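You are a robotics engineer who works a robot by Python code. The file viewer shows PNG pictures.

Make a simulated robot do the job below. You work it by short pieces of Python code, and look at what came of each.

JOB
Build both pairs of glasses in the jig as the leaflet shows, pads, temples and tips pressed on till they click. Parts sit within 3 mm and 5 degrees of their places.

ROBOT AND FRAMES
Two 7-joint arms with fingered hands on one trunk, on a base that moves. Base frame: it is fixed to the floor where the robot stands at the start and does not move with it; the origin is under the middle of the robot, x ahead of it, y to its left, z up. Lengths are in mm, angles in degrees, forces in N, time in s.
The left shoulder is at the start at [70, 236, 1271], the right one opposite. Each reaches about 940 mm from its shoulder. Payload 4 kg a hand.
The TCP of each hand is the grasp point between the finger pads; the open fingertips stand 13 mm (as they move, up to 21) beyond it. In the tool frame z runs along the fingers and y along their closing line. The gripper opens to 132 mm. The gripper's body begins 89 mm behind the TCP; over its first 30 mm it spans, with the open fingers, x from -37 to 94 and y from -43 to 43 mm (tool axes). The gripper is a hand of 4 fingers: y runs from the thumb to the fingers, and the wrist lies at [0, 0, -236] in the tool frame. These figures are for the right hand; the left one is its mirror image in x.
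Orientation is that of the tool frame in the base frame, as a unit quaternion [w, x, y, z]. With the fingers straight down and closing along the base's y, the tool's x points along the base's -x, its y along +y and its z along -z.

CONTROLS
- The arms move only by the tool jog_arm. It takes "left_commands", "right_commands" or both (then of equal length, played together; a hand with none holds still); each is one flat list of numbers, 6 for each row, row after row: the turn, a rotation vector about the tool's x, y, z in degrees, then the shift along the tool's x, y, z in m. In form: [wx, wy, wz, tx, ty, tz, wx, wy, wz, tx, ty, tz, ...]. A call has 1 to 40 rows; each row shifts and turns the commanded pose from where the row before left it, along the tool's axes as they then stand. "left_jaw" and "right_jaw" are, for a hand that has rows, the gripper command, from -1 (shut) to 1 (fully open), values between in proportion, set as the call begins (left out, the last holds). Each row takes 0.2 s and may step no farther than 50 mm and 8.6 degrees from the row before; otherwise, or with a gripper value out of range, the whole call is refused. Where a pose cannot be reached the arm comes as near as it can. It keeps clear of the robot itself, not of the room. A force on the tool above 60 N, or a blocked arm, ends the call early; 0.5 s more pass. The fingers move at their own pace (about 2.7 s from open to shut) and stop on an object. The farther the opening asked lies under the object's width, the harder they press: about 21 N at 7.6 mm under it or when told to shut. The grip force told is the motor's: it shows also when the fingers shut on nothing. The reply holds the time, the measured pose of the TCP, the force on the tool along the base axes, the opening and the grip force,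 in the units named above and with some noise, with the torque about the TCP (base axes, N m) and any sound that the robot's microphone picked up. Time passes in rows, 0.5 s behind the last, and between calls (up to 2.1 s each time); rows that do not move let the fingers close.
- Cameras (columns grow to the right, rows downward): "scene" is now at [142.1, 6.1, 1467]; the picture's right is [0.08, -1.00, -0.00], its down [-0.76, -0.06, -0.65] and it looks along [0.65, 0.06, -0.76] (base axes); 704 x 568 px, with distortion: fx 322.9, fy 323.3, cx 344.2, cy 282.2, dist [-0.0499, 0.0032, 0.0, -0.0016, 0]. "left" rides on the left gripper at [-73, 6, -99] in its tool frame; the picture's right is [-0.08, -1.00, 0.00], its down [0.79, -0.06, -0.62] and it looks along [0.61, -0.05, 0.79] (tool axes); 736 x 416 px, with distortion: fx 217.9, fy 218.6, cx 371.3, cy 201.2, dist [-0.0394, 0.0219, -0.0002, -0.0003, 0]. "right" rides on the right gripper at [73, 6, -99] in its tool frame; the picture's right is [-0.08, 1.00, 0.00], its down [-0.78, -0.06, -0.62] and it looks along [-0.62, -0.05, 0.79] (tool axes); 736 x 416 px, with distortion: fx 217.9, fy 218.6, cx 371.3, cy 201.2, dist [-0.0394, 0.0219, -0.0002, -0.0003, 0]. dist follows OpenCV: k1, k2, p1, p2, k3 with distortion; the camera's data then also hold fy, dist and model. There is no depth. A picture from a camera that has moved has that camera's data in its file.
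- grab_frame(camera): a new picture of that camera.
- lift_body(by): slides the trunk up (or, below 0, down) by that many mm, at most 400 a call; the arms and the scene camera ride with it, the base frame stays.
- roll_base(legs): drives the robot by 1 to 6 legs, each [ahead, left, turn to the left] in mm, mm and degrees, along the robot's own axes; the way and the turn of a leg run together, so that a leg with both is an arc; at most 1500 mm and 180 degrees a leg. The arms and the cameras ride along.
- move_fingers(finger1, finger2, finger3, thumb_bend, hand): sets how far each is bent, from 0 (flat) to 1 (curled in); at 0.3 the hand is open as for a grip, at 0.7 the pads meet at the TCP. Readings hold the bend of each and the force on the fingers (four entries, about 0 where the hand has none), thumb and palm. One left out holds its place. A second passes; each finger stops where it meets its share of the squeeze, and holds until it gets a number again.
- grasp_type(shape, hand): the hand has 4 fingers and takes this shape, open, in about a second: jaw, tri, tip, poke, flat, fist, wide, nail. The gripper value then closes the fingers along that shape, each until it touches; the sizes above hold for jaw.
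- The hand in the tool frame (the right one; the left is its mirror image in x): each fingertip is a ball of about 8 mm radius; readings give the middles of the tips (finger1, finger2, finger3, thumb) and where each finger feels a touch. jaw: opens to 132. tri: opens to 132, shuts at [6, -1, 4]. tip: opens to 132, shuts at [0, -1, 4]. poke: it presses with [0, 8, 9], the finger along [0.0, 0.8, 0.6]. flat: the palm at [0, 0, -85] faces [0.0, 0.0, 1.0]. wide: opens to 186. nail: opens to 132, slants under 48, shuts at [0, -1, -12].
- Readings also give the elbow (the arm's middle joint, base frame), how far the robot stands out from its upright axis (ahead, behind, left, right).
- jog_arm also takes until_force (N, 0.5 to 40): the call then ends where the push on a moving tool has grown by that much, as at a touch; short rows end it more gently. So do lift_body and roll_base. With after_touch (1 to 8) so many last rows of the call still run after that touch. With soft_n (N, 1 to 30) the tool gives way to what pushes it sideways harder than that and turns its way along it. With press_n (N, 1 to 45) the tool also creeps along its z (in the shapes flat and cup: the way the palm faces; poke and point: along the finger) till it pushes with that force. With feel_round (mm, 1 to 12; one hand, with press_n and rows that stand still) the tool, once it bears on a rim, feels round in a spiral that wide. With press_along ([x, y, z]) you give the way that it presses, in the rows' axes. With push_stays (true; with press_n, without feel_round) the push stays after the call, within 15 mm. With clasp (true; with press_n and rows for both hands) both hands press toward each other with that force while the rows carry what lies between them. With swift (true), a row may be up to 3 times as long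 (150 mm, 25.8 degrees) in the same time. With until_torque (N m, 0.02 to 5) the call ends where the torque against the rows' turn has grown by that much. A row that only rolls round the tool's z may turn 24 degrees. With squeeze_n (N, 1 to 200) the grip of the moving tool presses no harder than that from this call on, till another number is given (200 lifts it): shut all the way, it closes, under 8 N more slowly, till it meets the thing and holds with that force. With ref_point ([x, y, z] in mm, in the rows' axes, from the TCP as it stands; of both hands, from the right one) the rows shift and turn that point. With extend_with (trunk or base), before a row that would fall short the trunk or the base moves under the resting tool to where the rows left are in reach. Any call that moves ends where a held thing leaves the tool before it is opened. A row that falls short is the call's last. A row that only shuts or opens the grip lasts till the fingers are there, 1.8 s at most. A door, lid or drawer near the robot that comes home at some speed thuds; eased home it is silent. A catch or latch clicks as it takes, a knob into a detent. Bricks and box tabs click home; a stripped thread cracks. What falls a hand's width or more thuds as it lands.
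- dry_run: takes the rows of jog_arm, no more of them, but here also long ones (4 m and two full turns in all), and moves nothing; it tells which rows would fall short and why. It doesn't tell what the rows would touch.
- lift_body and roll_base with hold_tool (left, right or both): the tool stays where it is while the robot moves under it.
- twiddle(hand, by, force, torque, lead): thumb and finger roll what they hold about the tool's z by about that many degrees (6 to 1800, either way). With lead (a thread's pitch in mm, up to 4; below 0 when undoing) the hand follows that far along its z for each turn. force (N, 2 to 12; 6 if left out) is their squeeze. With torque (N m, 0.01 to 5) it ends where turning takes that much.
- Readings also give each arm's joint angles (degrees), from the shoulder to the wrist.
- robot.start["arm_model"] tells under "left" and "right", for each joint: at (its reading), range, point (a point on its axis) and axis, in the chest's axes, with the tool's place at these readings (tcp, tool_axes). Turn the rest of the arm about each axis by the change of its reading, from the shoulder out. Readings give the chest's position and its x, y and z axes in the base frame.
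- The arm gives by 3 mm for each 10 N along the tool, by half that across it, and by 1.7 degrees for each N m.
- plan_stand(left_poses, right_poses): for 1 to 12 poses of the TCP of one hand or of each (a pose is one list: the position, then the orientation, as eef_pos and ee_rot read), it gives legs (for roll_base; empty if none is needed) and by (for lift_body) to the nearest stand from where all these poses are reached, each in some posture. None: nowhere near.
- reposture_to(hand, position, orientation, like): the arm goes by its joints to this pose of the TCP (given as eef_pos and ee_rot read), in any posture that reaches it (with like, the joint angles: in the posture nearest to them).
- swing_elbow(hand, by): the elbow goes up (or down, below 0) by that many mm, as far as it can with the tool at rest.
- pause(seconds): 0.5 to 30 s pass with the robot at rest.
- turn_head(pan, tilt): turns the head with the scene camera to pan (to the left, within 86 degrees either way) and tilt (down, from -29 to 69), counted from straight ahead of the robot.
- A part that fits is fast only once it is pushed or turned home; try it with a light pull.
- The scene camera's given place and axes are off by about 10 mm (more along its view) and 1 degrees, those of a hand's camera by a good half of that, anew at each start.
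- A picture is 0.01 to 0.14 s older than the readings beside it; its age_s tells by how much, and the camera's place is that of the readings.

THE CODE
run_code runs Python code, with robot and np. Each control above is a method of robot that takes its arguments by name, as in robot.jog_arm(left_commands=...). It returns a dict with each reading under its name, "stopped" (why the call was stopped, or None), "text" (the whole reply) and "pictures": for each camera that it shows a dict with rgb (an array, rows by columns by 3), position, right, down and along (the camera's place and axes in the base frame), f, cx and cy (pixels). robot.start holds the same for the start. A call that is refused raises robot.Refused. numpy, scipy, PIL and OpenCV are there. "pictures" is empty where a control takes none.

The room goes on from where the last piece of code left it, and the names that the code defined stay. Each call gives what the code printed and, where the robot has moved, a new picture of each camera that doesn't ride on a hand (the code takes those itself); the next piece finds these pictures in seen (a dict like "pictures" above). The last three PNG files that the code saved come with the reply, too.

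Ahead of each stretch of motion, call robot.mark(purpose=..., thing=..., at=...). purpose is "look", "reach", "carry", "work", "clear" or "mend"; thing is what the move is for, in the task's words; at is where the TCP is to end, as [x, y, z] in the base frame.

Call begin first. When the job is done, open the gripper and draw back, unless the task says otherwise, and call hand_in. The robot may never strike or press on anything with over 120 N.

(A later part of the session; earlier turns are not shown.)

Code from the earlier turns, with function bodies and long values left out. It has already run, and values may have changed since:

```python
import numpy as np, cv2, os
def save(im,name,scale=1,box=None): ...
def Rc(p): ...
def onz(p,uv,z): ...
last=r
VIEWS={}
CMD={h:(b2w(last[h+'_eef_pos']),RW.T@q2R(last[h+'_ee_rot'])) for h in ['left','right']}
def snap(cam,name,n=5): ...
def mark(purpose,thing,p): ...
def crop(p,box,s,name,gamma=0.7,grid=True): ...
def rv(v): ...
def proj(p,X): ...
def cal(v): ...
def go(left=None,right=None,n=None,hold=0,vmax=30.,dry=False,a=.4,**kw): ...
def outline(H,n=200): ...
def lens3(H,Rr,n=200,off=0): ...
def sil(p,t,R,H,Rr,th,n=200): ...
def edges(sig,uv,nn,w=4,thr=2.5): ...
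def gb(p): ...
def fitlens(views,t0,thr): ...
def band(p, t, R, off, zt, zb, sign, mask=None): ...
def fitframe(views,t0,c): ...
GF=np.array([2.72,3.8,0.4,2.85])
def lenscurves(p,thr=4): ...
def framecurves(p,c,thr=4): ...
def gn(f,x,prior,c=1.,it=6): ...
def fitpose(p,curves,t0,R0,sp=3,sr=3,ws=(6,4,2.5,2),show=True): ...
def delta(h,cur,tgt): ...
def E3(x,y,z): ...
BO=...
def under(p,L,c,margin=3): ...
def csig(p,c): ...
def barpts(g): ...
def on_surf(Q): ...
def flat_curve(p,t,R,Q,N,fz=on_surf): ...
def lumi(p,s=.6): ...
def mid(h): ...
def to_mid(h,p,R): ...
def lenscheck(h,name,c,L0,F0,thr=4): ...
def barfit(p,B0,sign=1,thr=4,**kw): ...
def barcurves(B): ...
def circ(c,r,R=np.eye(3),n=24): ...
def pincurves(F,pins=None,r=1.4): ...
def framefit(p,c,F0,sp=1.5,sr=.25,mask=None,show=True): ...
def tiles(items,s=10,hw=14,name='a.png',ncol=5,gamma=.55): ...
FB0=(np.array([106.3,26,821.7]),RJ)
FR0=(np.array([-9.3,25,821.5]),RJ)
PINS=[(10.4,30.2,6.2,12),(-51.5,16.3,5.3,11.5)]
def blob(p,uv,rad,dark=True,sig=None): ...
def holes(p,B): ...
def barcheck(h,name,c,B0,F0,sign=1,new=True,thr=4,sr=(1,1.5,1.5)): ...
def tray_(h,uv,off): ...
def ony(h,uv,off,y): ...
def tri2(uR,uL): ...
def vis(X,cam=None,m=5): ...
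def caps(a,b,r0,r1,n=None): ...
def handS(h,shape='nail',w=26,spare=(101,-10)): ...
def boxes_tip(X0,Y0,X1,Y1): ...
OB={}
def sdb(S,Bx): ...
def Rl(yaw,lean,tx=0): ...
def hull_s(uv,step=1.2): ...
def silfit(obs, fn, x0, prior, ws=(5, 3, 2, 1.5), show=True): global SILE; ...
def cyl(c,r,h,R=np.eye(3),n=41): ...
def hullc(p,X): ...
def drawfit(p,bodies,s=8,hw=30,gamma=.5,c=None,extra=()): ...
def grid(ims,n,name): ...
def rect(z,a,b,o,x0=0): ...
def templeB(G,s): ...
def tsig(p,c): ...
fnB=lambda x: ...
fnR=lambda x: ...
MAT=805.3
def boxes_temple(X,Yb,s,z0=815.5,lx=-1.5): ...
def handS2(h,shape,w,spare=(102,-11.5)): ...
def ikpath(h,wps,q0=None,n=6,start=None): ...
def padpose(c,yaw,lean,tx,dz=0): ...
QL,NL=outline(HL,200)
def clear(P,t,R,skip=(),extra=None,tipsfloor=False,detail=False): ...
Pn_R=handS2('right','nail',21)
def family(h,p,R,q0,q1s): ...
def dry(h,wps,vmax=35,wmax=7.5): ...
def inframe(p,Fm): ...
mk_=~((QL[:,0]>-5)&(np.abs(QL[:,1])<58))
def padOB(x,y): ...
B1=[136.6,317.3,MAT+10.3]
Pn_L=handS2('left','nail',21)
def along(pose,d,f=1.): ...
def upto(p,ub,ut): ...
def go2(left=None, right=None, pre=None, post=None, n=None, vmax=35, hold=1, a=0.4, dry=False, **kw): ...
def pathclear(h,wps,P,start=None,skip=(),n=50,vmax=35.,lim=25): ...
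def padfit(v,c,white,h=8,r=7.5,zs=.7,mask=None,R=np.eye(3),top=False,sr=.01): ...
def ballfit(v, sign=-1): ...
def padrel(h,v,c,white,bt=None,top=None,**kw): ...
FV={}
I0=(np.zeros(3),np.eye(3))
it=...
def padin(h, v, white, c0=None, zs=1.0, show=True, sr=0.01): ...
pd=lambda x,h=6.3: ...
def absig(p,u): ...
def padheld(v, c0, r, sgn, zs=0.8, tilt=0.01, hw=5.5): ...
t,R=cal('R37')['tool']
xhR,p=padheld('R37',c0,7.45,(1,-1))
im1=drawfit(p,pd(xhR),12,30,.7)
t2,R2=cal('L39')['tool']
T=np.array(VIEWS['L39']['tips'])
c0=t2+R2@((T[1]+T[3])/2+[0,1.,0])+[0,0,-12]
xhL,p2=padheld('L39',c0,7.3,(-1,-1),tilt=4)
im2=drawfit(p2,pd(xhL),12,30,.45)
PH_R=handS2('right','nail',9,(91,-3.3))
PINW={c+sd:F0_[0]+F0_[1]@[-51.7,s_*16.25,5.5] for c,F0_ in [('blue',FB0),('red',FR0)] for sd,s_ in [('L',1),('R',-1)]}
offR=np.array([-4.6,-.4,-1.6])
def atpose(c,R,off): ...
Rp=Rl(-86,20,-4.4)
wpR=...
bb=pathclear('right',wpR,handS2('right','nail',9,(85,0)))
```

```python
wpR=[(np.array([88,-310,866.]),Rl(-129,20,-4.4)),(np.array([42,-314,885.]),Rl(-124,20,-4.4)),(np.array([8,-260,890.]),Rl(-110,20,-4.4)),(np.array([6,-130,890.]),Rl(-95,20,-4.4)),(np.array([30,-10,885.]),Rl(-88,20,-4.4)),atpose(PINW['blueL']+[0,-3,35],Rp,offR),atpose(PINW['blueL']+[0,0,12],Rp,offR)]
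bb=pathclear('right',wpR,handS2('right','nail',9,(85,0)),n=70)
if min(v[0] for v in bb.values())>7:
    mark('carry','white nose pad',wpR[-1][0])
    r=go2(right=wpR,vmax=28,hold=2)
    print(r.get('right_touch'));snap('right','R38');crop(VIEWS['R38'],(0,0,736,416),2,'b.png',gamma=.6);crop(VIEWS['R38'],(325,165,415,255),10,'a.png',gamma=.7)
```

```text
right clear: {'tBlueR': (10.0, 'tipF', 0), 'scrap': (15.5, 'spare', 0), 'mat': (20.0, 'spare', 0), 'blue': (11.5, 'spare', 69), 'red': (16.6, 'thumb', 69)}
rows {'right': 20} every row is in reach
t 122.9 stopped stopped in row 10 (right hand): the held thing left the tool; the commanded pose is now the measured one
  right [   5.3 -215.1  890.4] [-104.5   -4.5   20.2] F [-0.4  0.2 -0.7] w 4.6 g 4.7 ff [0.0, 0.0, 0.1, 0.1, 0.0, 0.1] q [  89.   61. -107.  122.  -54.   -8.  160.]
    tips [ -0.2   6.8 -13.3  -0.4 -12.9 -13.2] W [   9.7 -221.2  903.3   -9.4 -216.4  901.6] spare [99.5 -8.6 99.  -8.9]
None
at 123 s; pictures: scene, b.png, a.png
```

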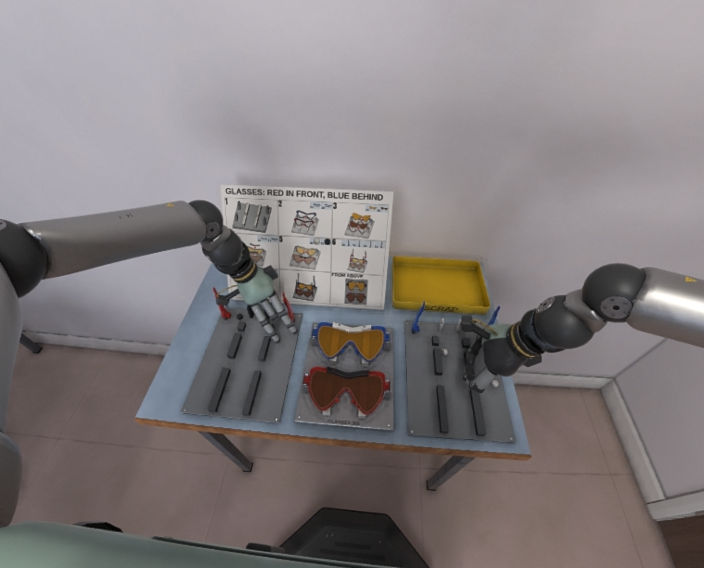

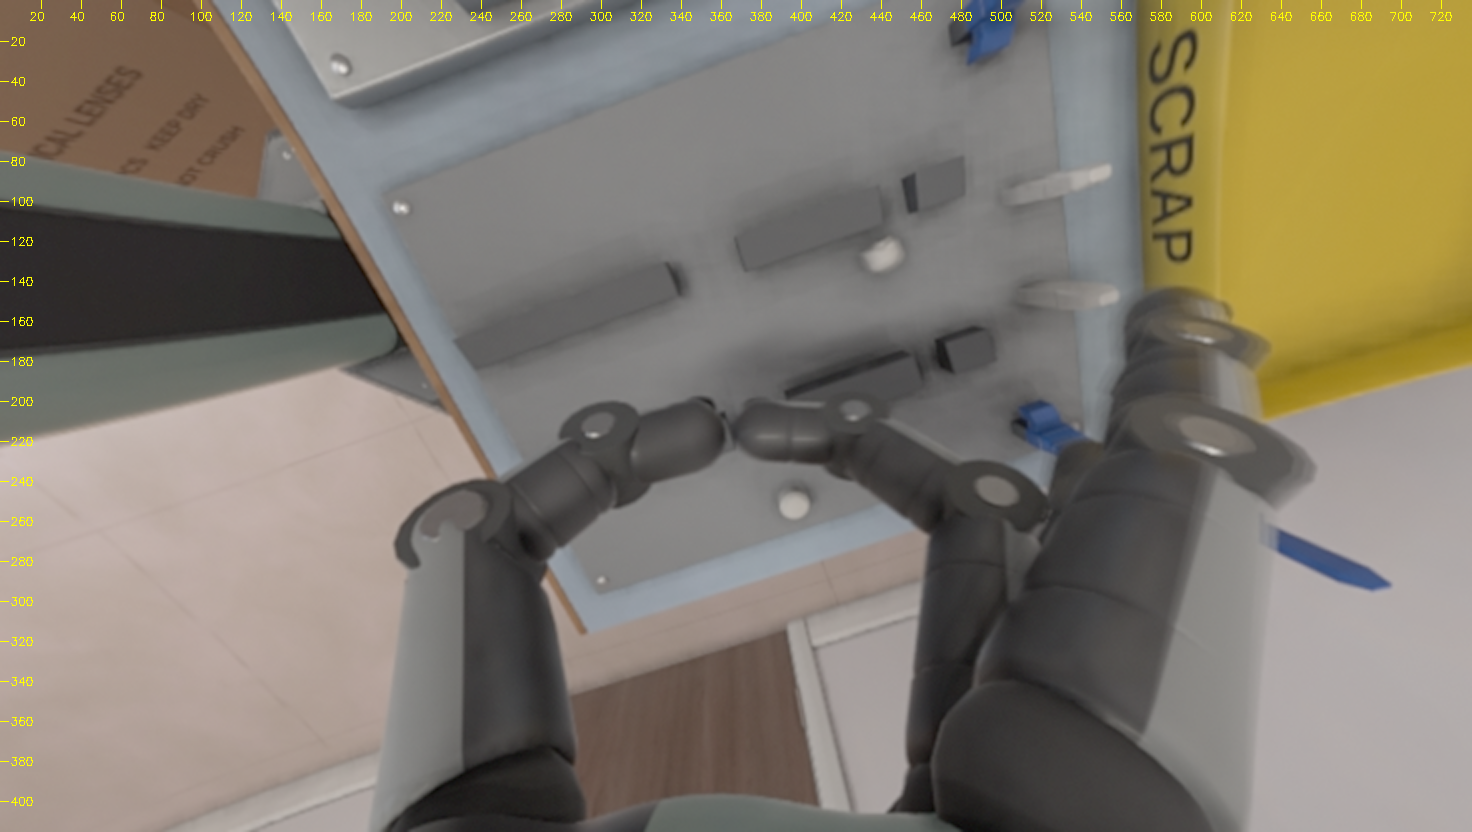

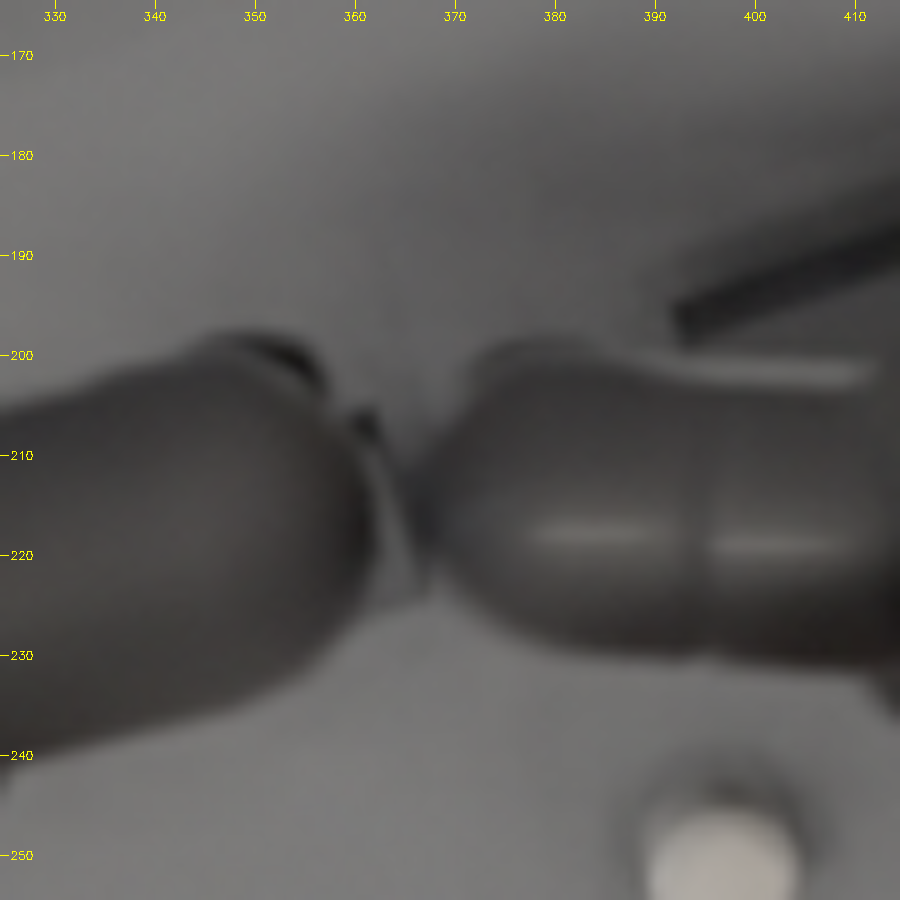

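```python
snap('right','R39');s39=snap('scene','S39');snap('left','L40')
crop(VIEWS['R39'],(360,60,600,280),5,'a.png',gamma=.7);crop(s39,(400,290,530,450),6,'b.png',gamma=.7)
crop(VIEWS['L40'],(330,155,420,245),8,'c.png',gamma=.45)
print(last['left_finger forces'],last['left_grip_width'],last.get('left_touch'))
```

```text
[0.1, 4.7, 0.1, 0.0, 4.6, 0.1] 8.2 [None, [-2.3, 5.8, -5.6], None, [-2.4, -7.6, -5.9]]
at 123 s; pictures: a.png, b.png, c.png
```

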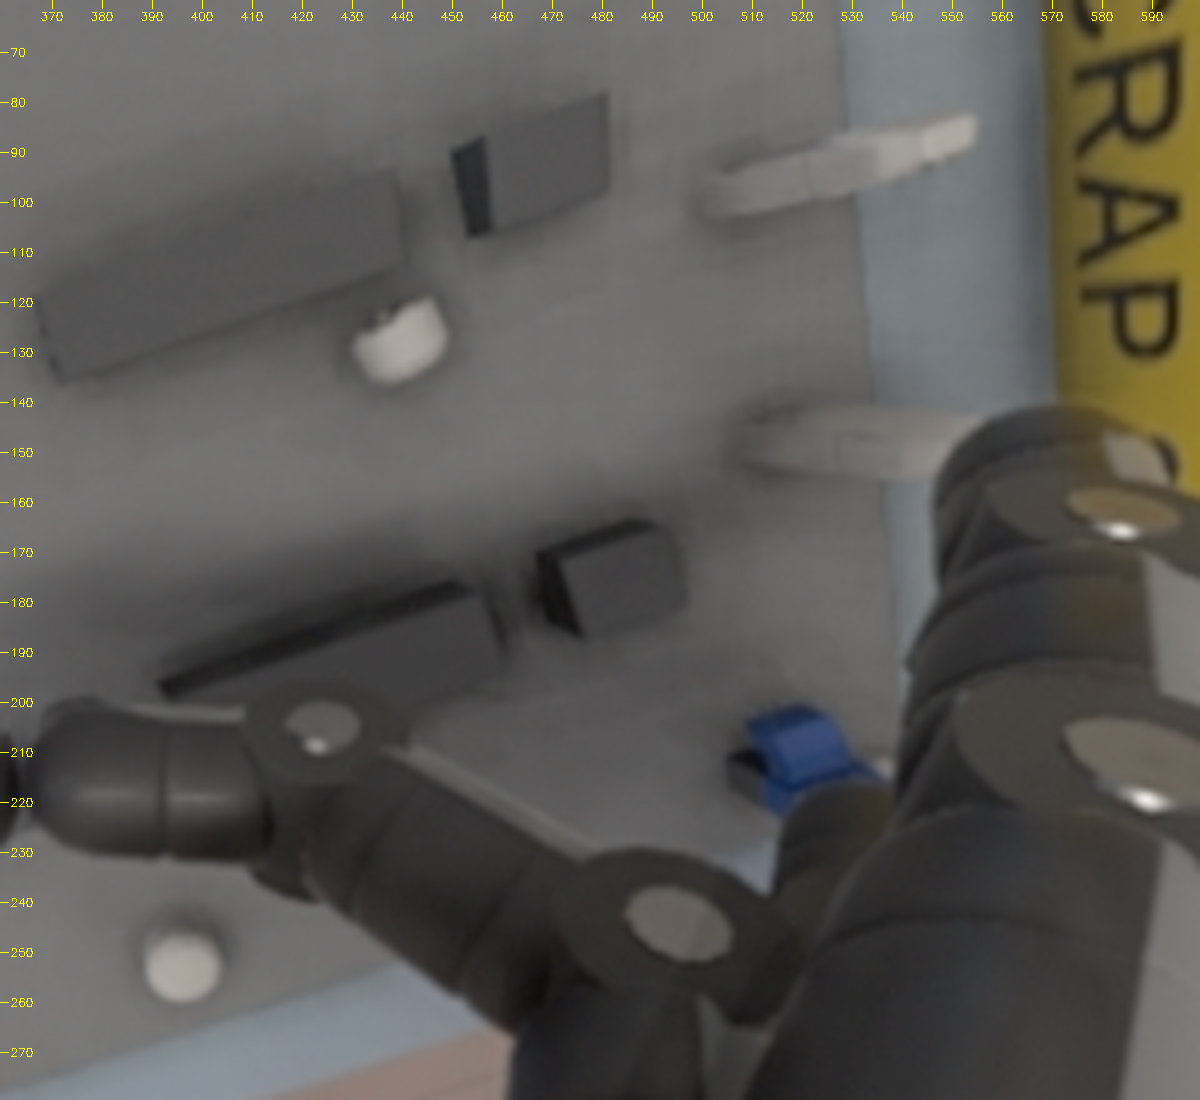

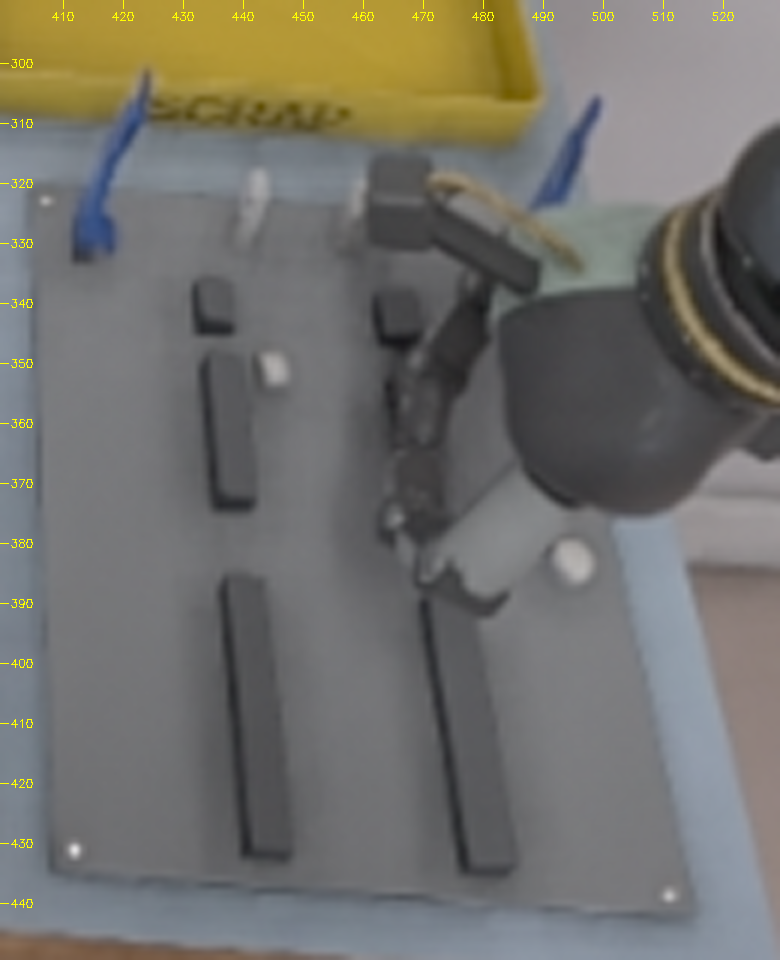

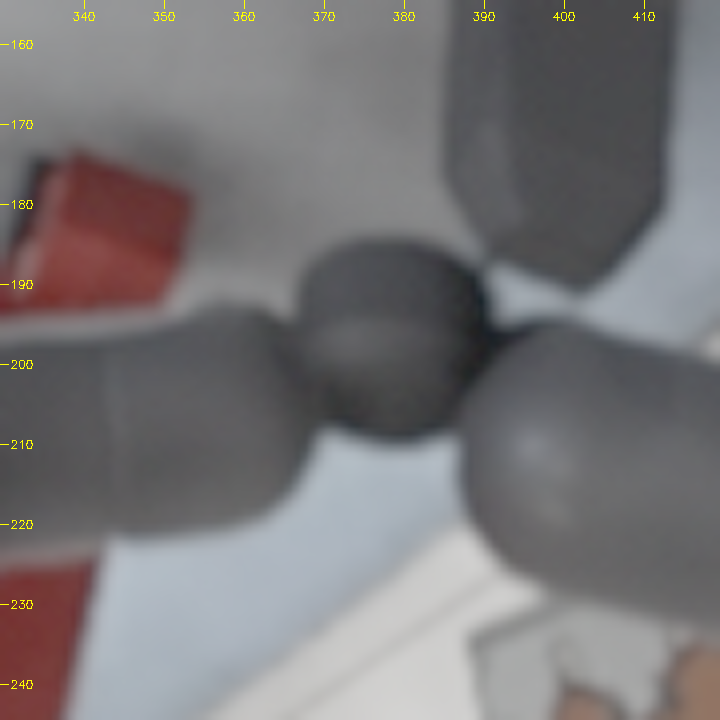

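```python
offL=np.array([-3.5,-1.3,-1.45])
PH_L=handS2('left','nail',8.5,(77,3.5))
for yaw in [100,106,113,120]:
    R_=Rl(yaw,19,-4.8);print(yaw,clear(PH_L,*atpose(PINW['redR'],R_,offL),detail=True)[:2],clear({'s':PH_L['spare']},*atpose(PINW['redR'],R_,offL),detail=True)[:1])
RpL=Rl(110,19,-4.8);pL,RL=CMD['left']
wpL=[(np.array([140,222,866.]),RL),(np.array([80,232,880.]),RL),(np.array([10,190,878.]),RL),(np.array([-52,70,872.]),RpL),atpose(PINW['redR']+[0,5,30],RpL,offL),atpose(PINW['redR']+[0,0,12],RpL,offL)]
bb=pathclear('left',wpL,PH_L,n=70)
if min(v[0] for v in bb.values())>7:
    mark('carry','black nose pad',wpL[-1][0])
    r=go2(left=wpL,vmax=24,hold=2)
    print(r.get('left_touch'));snap('left','L41');crop(VIEWS['L41'],(0,0,736,416),2,'b.png',gamma=.6);crop(VIEWS['L41'],(330,145,430,245),10,'a.png',gamma=.55)
```

```text
100 [(2.8, 'red', 'tipT'), (9.0, 'mat', 'spare')] [(9.0, 'mat', 's')]
106 [(3.1, 'red', 'tipT'), (9.0, 'mat', 'spare')] [(9.0, 'mat', 's')]
113 [(3.1, 'red', 'tipT'), (9.0, 'mat', 'spare')] [(9.0, 'mat', 's')]
120 [(3.3, 'red', 'tipF'), (9.0, 'mat', 'spare')] [(9.0, 'mat', 's')]
left clear: {'tRedR': (7.3, 'spare', 0), 'eB2': (11.9, 'tipT', 0), 'trayR': (13.3, 'spare', 0), 'mat': (18.5, 'spare', 0), 'tRedL': (19.7, 'cam', 3), 'red': (15.0, 'tipT', 69)}
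rows {'left': 19} every row is in reach
t 127.9 stopped None
  err [-1.4 -1.7 -0.4] [ 0.   0.2 -0.1]
  left [-62.3   2.8 838.5] [110.   -4.6  18.9] F [-0.7 -0.5 -0.1] w 8.1 g 6.5 ff [0.1, 4.5, 0.1, 0.0, 4.4, 0.1] q [  82.   32. -109.  119.  -52.  -17.   10.]
    tips [ -0.2  10.6 -10.8   0.2 -15.4 -13.5] W [-72.7   2.9 849.5 -48.3  12.3 850.1] spare [78.9  2.8 76.5  3.5]
[None, [-2.7, 6.2, -6.2], None, [-1.4, -6.8, -5.7]]
at 128 s; pictures: scene, b.png, a.png
```

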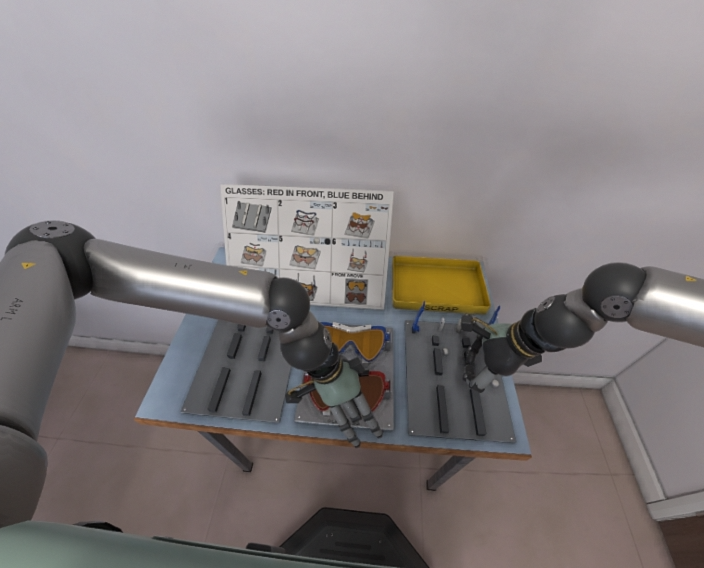

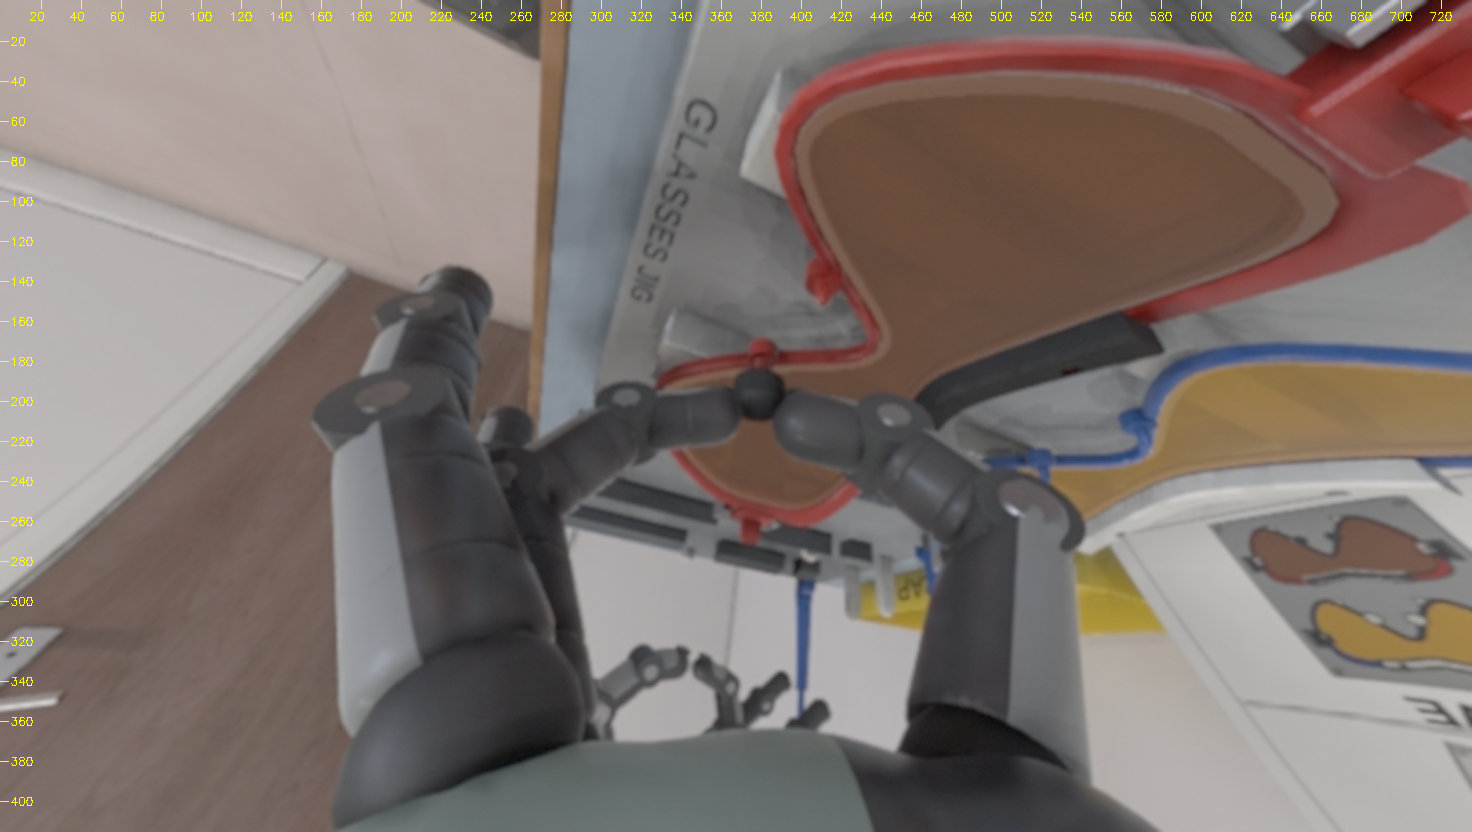

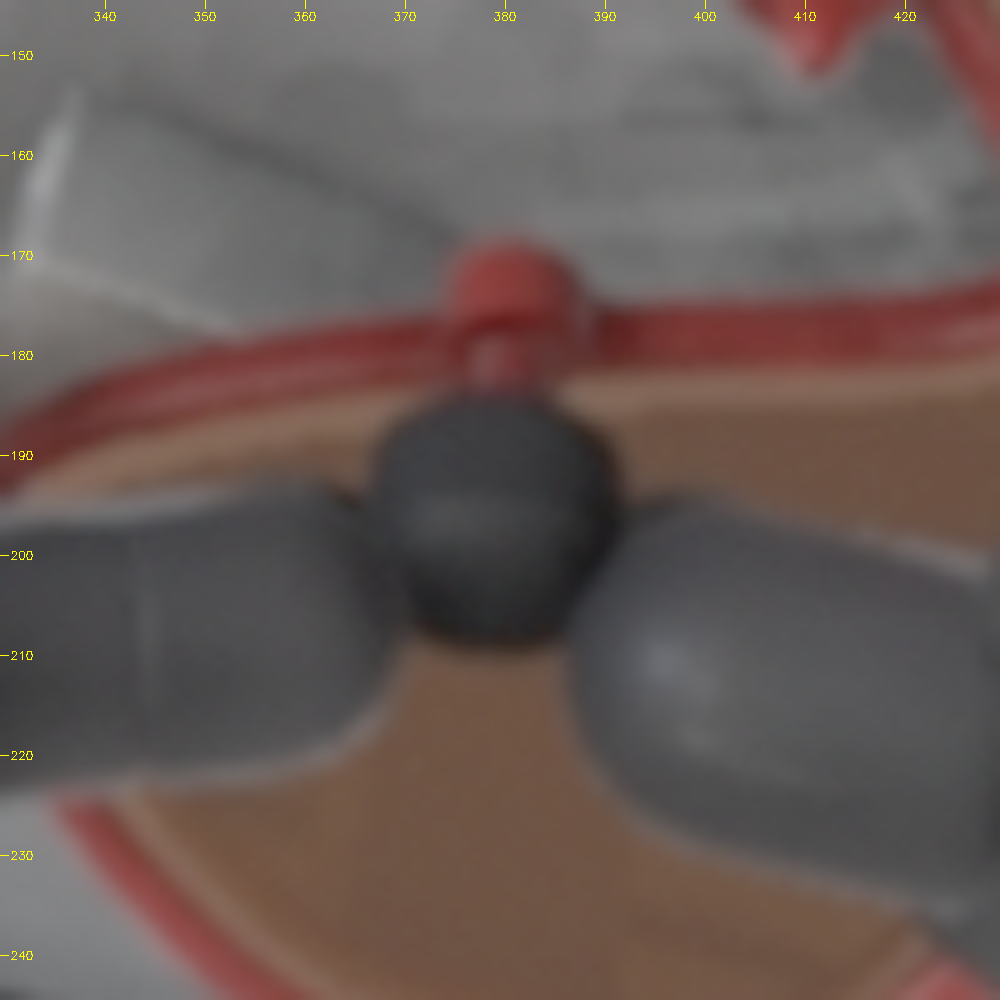

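```python
pd=lambda x,h=6.0: [np.vstack([circ(x[:3],x[7] if len(x)>7 else x[3],rv(x[4:7]),41)[:-1],circ(x[:3]+rv(x[4:7])[:,2]*h,x[3],rv(x[4:7]),41)[:-1],circ(x[:3]+rv(x[4:7])[:,2]*8,x[3]*.55,rv(x[4:7]),21)[:-1]])]
# shape of the pad from the tray views
xs=silfit([(cal(v),-lumi(cal(v)),1.5,None) for v in ['L3','L6','L15','L27']],lambda x:[np.vstack([circ(x[:3],x[3],n=41)[:-1],circ(x[:3]+[0,0,x[5]],x[4],n=41)[:-1],circ(x[:3]+[0,0,x[7]],x[6],n=21)[:-1]])],[136.6,317.3,805.5,7,7.4,6.5,4,8.5],[2,2,.4,1,1,1.5,1,1.5])
def pincheck(h,v,col,side,off,r=7.3,rb=6.9,sgn=(-1,-1),F0_=None,zs=.25,name='a.png',new=False,sig=None,gamma=.55):
    if new: snap(h,v)
    p=cal(v);t,R=p['tool'];Fm=framefit(p,col,F0_ or {'red':FR0,'blue':FB0}[col],mask=mk_,sr=.4)
    pin=Fm[0]+Fm[1]@[-51.7,side*16.25,5.5];s=lumi(p) if sig is None else sig(p)
    obs=[(p,s*sg,1.2,lambda q,Nn,X,k=k:(Nn[:,1]*k>.5)) for k,sg in zip([-1,1],sgn) if sg]
    x=silfit(obs,pd,[*(t+R@off),r,0,0,0,rb],[2,2,zs,.1,.01,.01,.01,.1],ws=(4,3,2,1.5))
    with np.printoptions(precision=2): print('pad-pin',x[:3]-pin,'in tool',R.T@(x[:3]-t))
    save(drawfit(p,pd(x),11,42,gamma,c=(x[:3]+pin)/2,extra=pincurves(Fm,PINS[1:],1.7)+[circ(Fm[0]+Fm[1]@[-51.7,s_*16.25,5.5],4.2) for s_ in [1,-1]]+[band(p,*Fm,BO,GF[3],-GF[2],1)[2]]),name)
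    return x[:3]-pin,R.T@(x[:3]-t),Fm
dp,o_,Fm=pincheck('left','L41','red',-1,offL,r=xs[4],rb=xs[3])
```

```text
[136.3  317.33 805.94   7.04   7.25   7.91   4.     8.5 ] medres 0.28 [107, 89, 80, 98] sd [0.12 0.05 0.18 0.1  0.07 0.2  1.   1.5 ]
[-10.63  23.74 823.17] [ 0.08 -0.04  0.29] medres 0.15 [88] sd [0.13 0.14 0.13 0.11 0.23 0.13]
[-62.84   8.46 838.6    7.25  -0.    -0.    -0.     7.04] medres 0.18 [24, 1] sd [0.3  0.38 0.25 0.1  0.01 0.01 0.01 0.1 ]
pad-pin [-0.6   1.25  9.99] in tool [-5.14 -1.4  -1.98]
at 128 s; pictures: a.png
```

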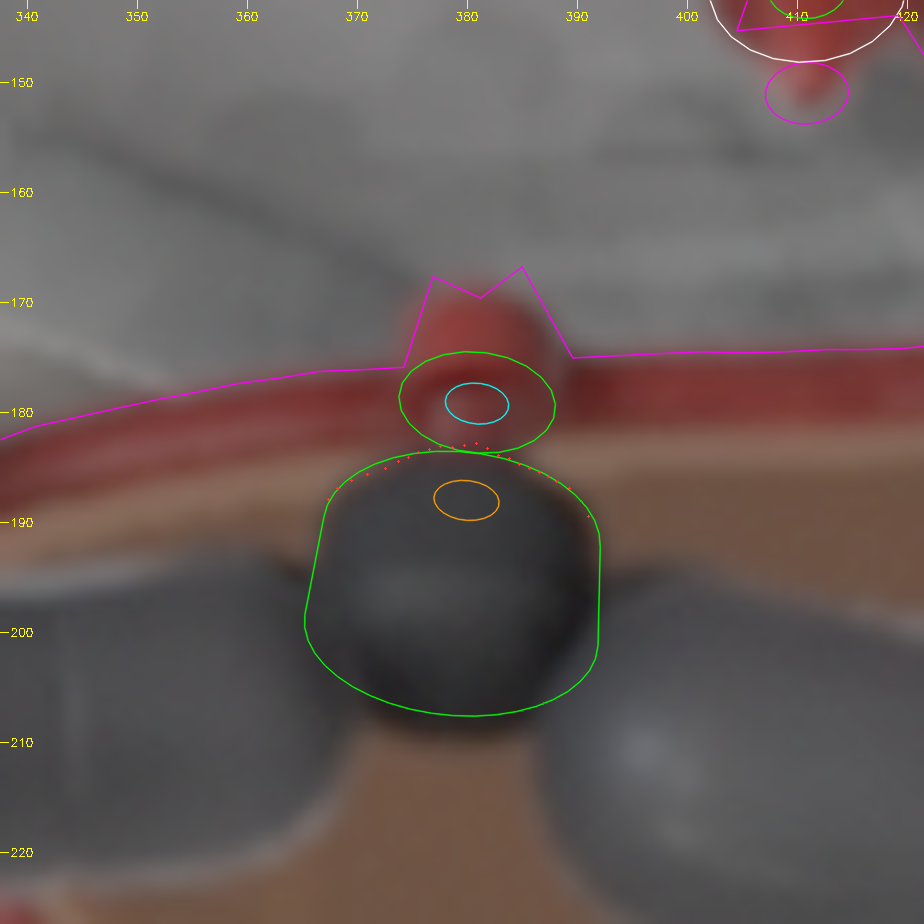

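```python
pd=lambda x,h=7.9: [np.vstack([circ(x[:3],x[7] if len(x)>7 else x[3],rv(x[4:7]),41)[:-1],circ(x[:3]+rv(x[4:7])[:,2]*h,x[3],rv(x[4:7]),41)[:-1]])]
for v in ['L38','L39','L40']:
    p=cal(v);t,R=p['tool'];s=lumi(p)
    x=silfit([(p,-s,1.2,lambda q,Nn,X:np.abs(Nn[:,1])>.6)],pd,[*(t+R@offL),7.25,0,0,0,7.05],[2,2,.01,.05,.01,.01,.01,.05],ws=(4,3,2,1.5),show=False);print(v,R.T@(x[:3]-t),x[:3],t)
dp,o_,Fm=pincheck('left','L41','red',-1,offL,r=7.25,rb=7.05,zs=.01)
```

```text
L38 [-4.6 -1.4 -1.8] [148.4 213.8 806.9] [149.1 208.7 806.8]
L39 [-4.8 -1.3 -1.9] [148.5 217.3 834.2] [149.4 212.1 834. ]
L40 [-4.9 -1.3 -1.9] [147.6 216.2 835. ] [148.5 210.9 834.8]
[-10.63  23.74 823.17] [ 0.08 -0.04  0.29] medres 0.15 [88] sd [0.13 0.14 0.13 0.11 0.23 0.13]
[-63.     8.6  838.63   7.24   0.     0.    -0.     7.04] medres 0.19 [24, 20] sd [0.27 0.2  0.01 0.1  0.01 0.01 0.01 0.09]
pad-pin [-0.75  1.39 10.02] in tool [-5.31 -1.31 -2.07]
at 128 s; pictures: a.png
```

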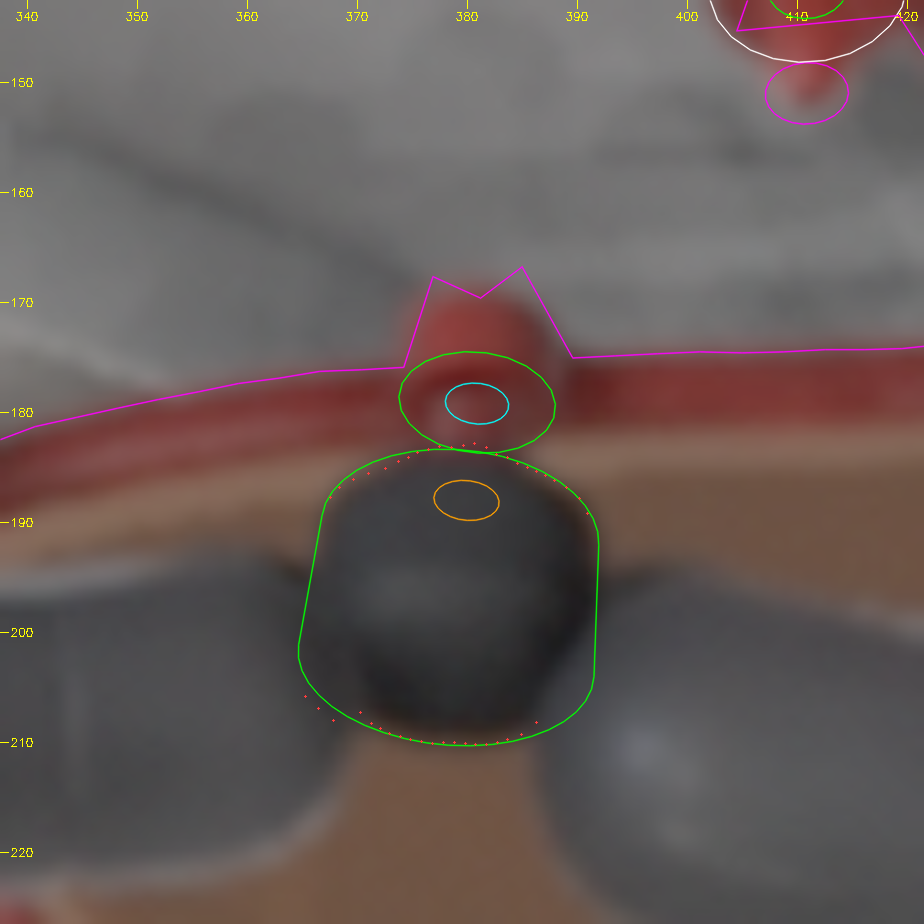

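```python
p,R=CMD['left']
mark('work','black nose pad',p+[.3,-.3,-10])
r=go(left=[(p+[.3,-.3,-1.5],R),(p+[.3,-.3,-11],R)],n=10,hold=1,until_force=3,a=0)
print(r.get('left_touch'))
dp,o_,Fm=pincheck('left','L42','red',-1,np.array([-4.0,-1.3,-.4]),r=7.25,rb=7.05,zs=.01,new=True)
```

```text
t 130.2 stopped stopped in row 9 (left hand): the force on the tool changed by as much as was asked; the commanded pose now lies on the row's line, as far along as the tool got
  >> heard: snap
  left [-62.2   3.5 830.5] [110.   -4.6  18.9] F [ 0.3 -0.2  0.6] M [ -2.2 -22.2 -10. ] w 8.1 g 5.9 ff [0.0, 5.0, 0.1, 0.0, 4.8, 0.0] q [  81.   32. -109.  118.  -52.  -17.    9.]
    tips [ -0.2  10.6 -10.8   0.2 -15.4 -13.5] W [-72.6   3.6 841.5 -48.3  13.  842.1] spare [78.   4.7 76.5  3.5]
[None, [-3.0, 5.2, -6.5], None, [-2.2, -9.0, -5.5]]
[-10.4   23.86 822.36] [ 0.15 -0.07  0.  ] medres 0.19 [84] sd [0.14 0.17 0.13 0.12 0.23 0.13]
[-62.3    7.82 829.47   7.26  -0.    -0.     0.     7.06] medres 0.17 [16, 18] sd [0.34 0.28 0.01 0.1  0.01 0.01 0.01 0.1 ]
pad-pin [-0.19  0.23  1.72] in tool [-4.18 -1.49 -0.48]
at 130 s; pictures: scene, a.png
```

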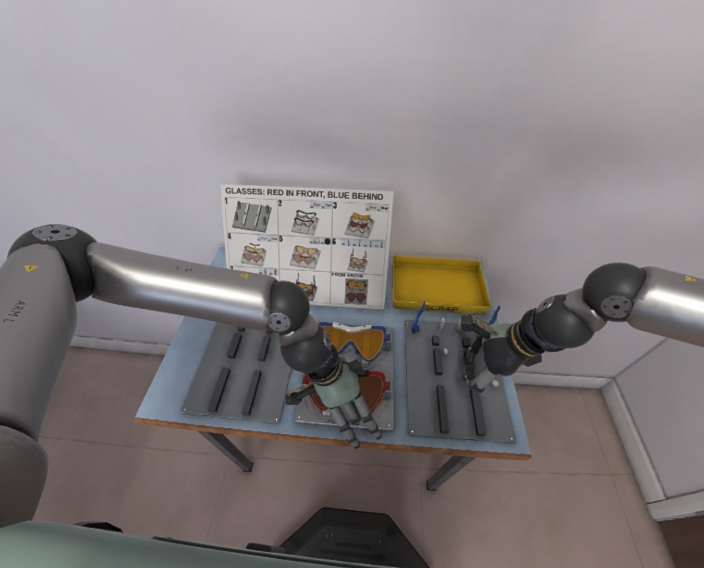

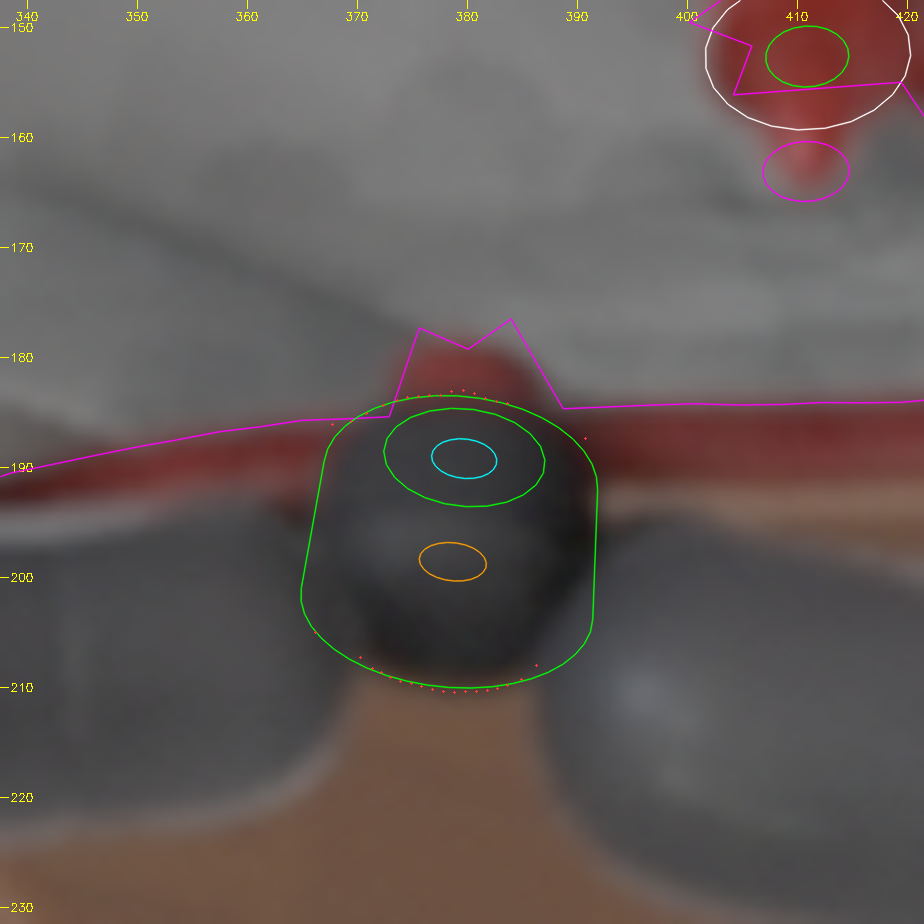

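```python
dn=CMD['left'][1].T@[0,0,-1]
r=go(left=CMD['left'],n=1,hold=3,press_n=7,press_along=dn.tolist())
print(r.get('left_touch'))
dp,o_,Fm=pincheck('left','L43','red',-1,np.array([-4.0,-1.3,-.4]),r=7.25,rb=7.05,zs=.01,new=True)
print(inframe(cal('L42'),framefit(cal('L42'),'red',FR0,mask=mk_,sr=.4,show=False))['position'],inframe(cal('L43'),Fm)['position'])
```

```text
t 131.2 stopped None
  left [-60.4   4.4 828.4] [110.   -4.6  19.1] F [0.6 0.6 7.1] M [  2.6 -63.2 -10. ] w 9.1 g 6.9 ff [0.0, 7.5, 0.1, 0.0, 7.7, 0.0] q [  81.   32. -109.  118.  -52.  -18.    9.]
    tips [ -0.2  10.6 -10.8   0.2 -15.4 -13.5] W [-70.9   4.6 839.3 -46.5  14.  839.9] spare [78.   4.7 76.5  3.5]
[None, [-3.4, 5.4, -5.8], None, [-1.3, -8.3, -5.9]]
[ -8.71  24.97 821.04] [ 0.08 -0.08  0.02] medres 0.14 [84] sd [0.13 0.17 0.13 0.12 0.22 0.13]
[-60.38   7.69 827.35   7.27  -0.    -0.     0.     7.07] medres 0.35 [18, 20] sd [0.36 0.31 0.01 0.1  0.01 0.01 0.01 0.1 ]
pad-pin [ 0.04 -1.    0.91] in tool [-3.18 -1.24 -0.11]
[-89.5  76.2  80.2] [-89.5  76.1  79.2]
at 131 s; pictures: scene, a.png
```

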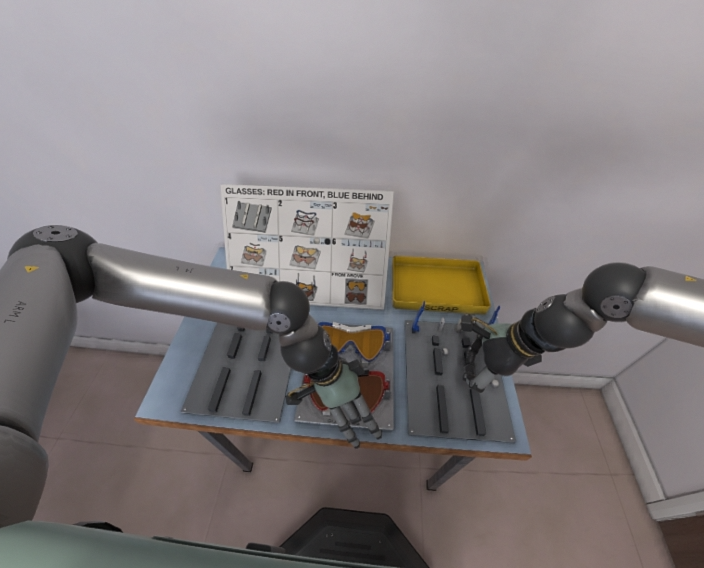

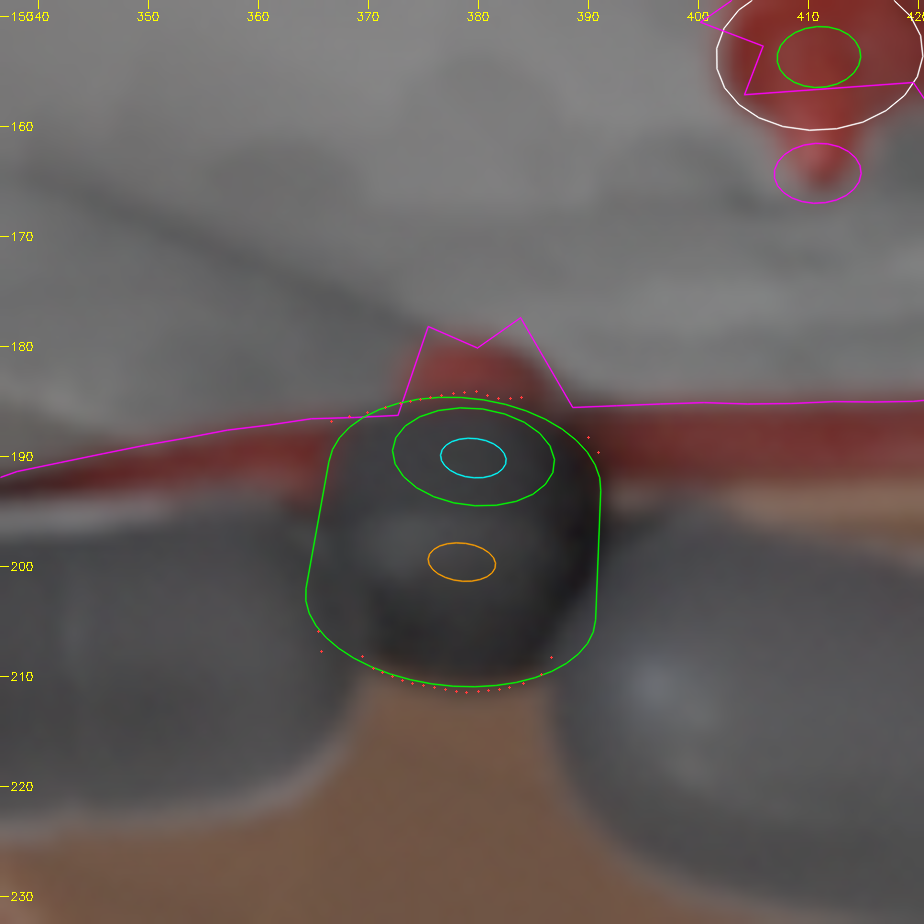

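```python
p39=cal('R39')
xw=silfit([(p39,lumi(p39),3,None)],lambda x:[circ([x[0],x[1],x[2]],x[3],n=41)[:-1]],[13,-303.5,813.6,7.4],[5,5,.3,.3],ws=(4,3,2,1.5))
W1=[xw[0],xw[1],MAT+10];OB['pW1']=padOB(*W1[:2])
c=onz(p39,np.array([439.5,128.]),812.8);print(c)
wheel=lambda x:[cyl(x[:3]-rv([0,0,x[3]])@rv([x[4],0,0])@[0,-4,0],7.25,7.9,rv([0,0,x[3]])@rv([x[4],0,0])@rv([90,0,0]))]
xo=silfit([(p39,lumi(p39),3,None)],wheel,[*c,0,0],[3,3,.2,15,1],ws=(4,3,2,1.5));save(drawfit(p39,wheel(xo),16,25,.7),'a.png')
OB['wheel']=[[xo[0]-7.5,xo[0]+7.5,xo[1]-5,xo[1]+5,800,820.5]]
print('rail inner top',[onz(p39,np.array(u),819.5) for u in [(440,113.5),(371,136.5)]])
OB['padRR']=[[*(PINW['redR'][0]+np.array([-7.3,7.3])),*(PINW['redR'][1]+np.array([-7.3,7.3])),800,837]]
for yaw in [-90,-100,-110,-120]:
    print(yaw,clear(Pn_R,*padpose(W1,yaw,3,-3.5),skip=['pW1'],detail=True))
for yaw in [62,65,68]:
    print(yaw,[clear(Pn_L,*padpose(B1,yaw,l,-4.5),skip=['pB1','mat'],detail=True)[:3] for l in [-14,-16]])
```

```text
[  11.04 -300.92  813.59    7.36] medres 0.12 [40] sd [0.25 0.32 0.3  0.16]
[  81.  -198.4  812.8]
[  81.3  -198.89  812.79   12.78   -0.18] medres 0.21 [46] sd [0.26 0.19 0.2  2.59 0.92]
rail inner top [array([  81.7, -187. ,  819.5]), array([  22.7, -186.2,  819.5])]
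-90 [(4.5, 'mat', 'thumb'), (11.0, 'trayB', 'spare'), (11.1, 'tBlueR', 'spare'), (39.5, 'eW2', 'spare')]
-100 [(3.8, 'tBlueR', 'spare'), (4.5, 'mat', 'thumb'), (23.7, 'trayB', 'thumb'), (54.3, 'eW2', 'spare')]
-110 [(4.5, 'mat', 'thumb'), (7.8, 'tBlueR', 'spare'), (15.7, 'trayB', 'thumb'), (71.8, 'eW2', 'spare')]
-120 [(4.5, 'mat', 'thumb'), (8.3, 'trayB', 'thumb'), (24.2, 'tBlueR', 'spare'), (83.3, 'scrap', 'spare')]
62 [[(3.0, 'tRedL', 'palm'), (6.4, 'eB1', 'tipT'), (9.1, 'trayR', 'tipF')], [(6.0, 'tRedL', 'palm'), (6.3, 'eB1', 'tipT'), (9.1, 'trayR', 'tipF')]]
65 [[(3.9, 'tRedL', 'palm'), (7.8, 'eB1', 'tipT'), (8.1, 'trayR', 'tipF')], [(6.9, 'tRedL', 'palm'), (7.8, 'eB1', 'tipT'), (8.1, 'trayR', 'tipF')]]
68 [[(4.6, 'tRedL', 'palm'), (7.1, 'trayR', 'tipF'), (9.1, 'eB1', 'tipT')], [(6.4, 'trayR', 'spare'), (7.3, 'tRedL', 'cam'), (9.0, 'eB1', 'tipT')]]
at 131 s; pictures: a.png
```

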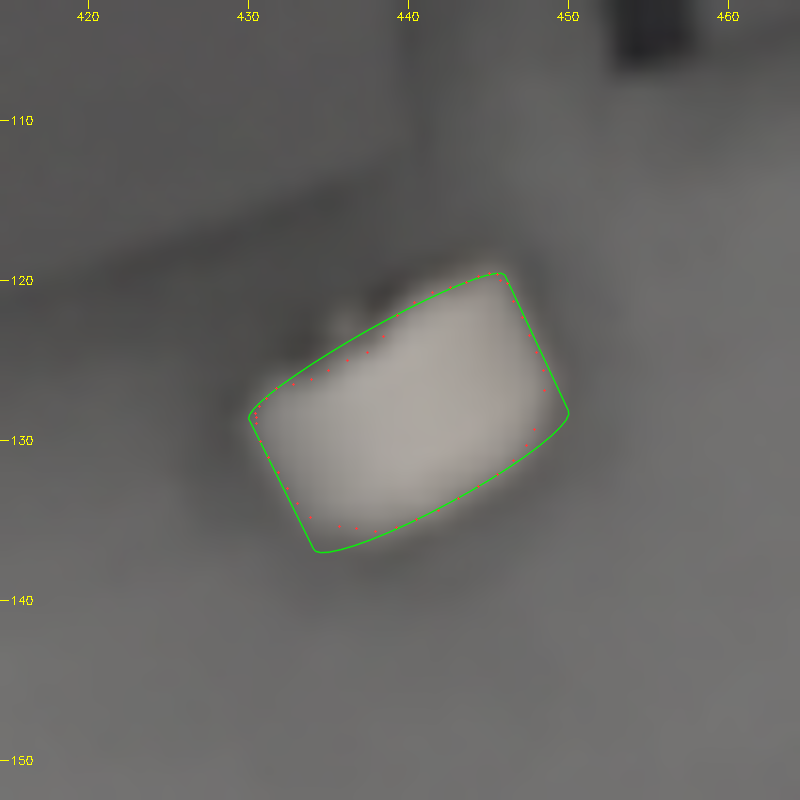

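```python
pL,RL=CMD['left'];pL=pL+[0,0,1.]
g1=padpose(B1,66,-15,-4.3)
wpL=[(pL+[0,2,16],RL),(np.array([-50,50,880.]),Rl(104,14,-4.5)),(np.array([-15,200,895.]),Rl(85,0,-4.5)),(np.array([50,305,897.]),Rl(70,-13,-4.3)),(np.array([112,318,885.]),g1[1]),along(g1,55,.15),along(g1,22,0)]
bb=pathclear('left',wpL,Pn_L,skip=['red','padRR'],n=70)
gW1=padpose(W1,-88,3,-3.5)
wpR=[(np.array([8,-275,870.]),Rl(-94,9,-4)),along(gW1,30,0),along(gW1,13,0)]
b2=pathclear('right',wpR,Pn_R,n=40)
go2(wpL,wpR,pre={'left':2},n={'left':20,'right':11},dry=True)
```

```text
left clear: {'trayR': (16.1, 'tipF', 69), 'tRedL': (7.1, 'palm', 69), 'eB1': (8.0, 'tipT', 67), 'pB1': (16.3, 'tipT', 69)}
right clear: {'tBlueR': (13.0, 'spare', 39), 'trayB': (13.7, 'spare', 39), 'pW1': (9.1, 'tipT', 39), 'mat': (17.5, 'thumb', 39)}
rows {'left': 22, 'right': 11} every row is in reach
at 131 s; pictures: scene
```

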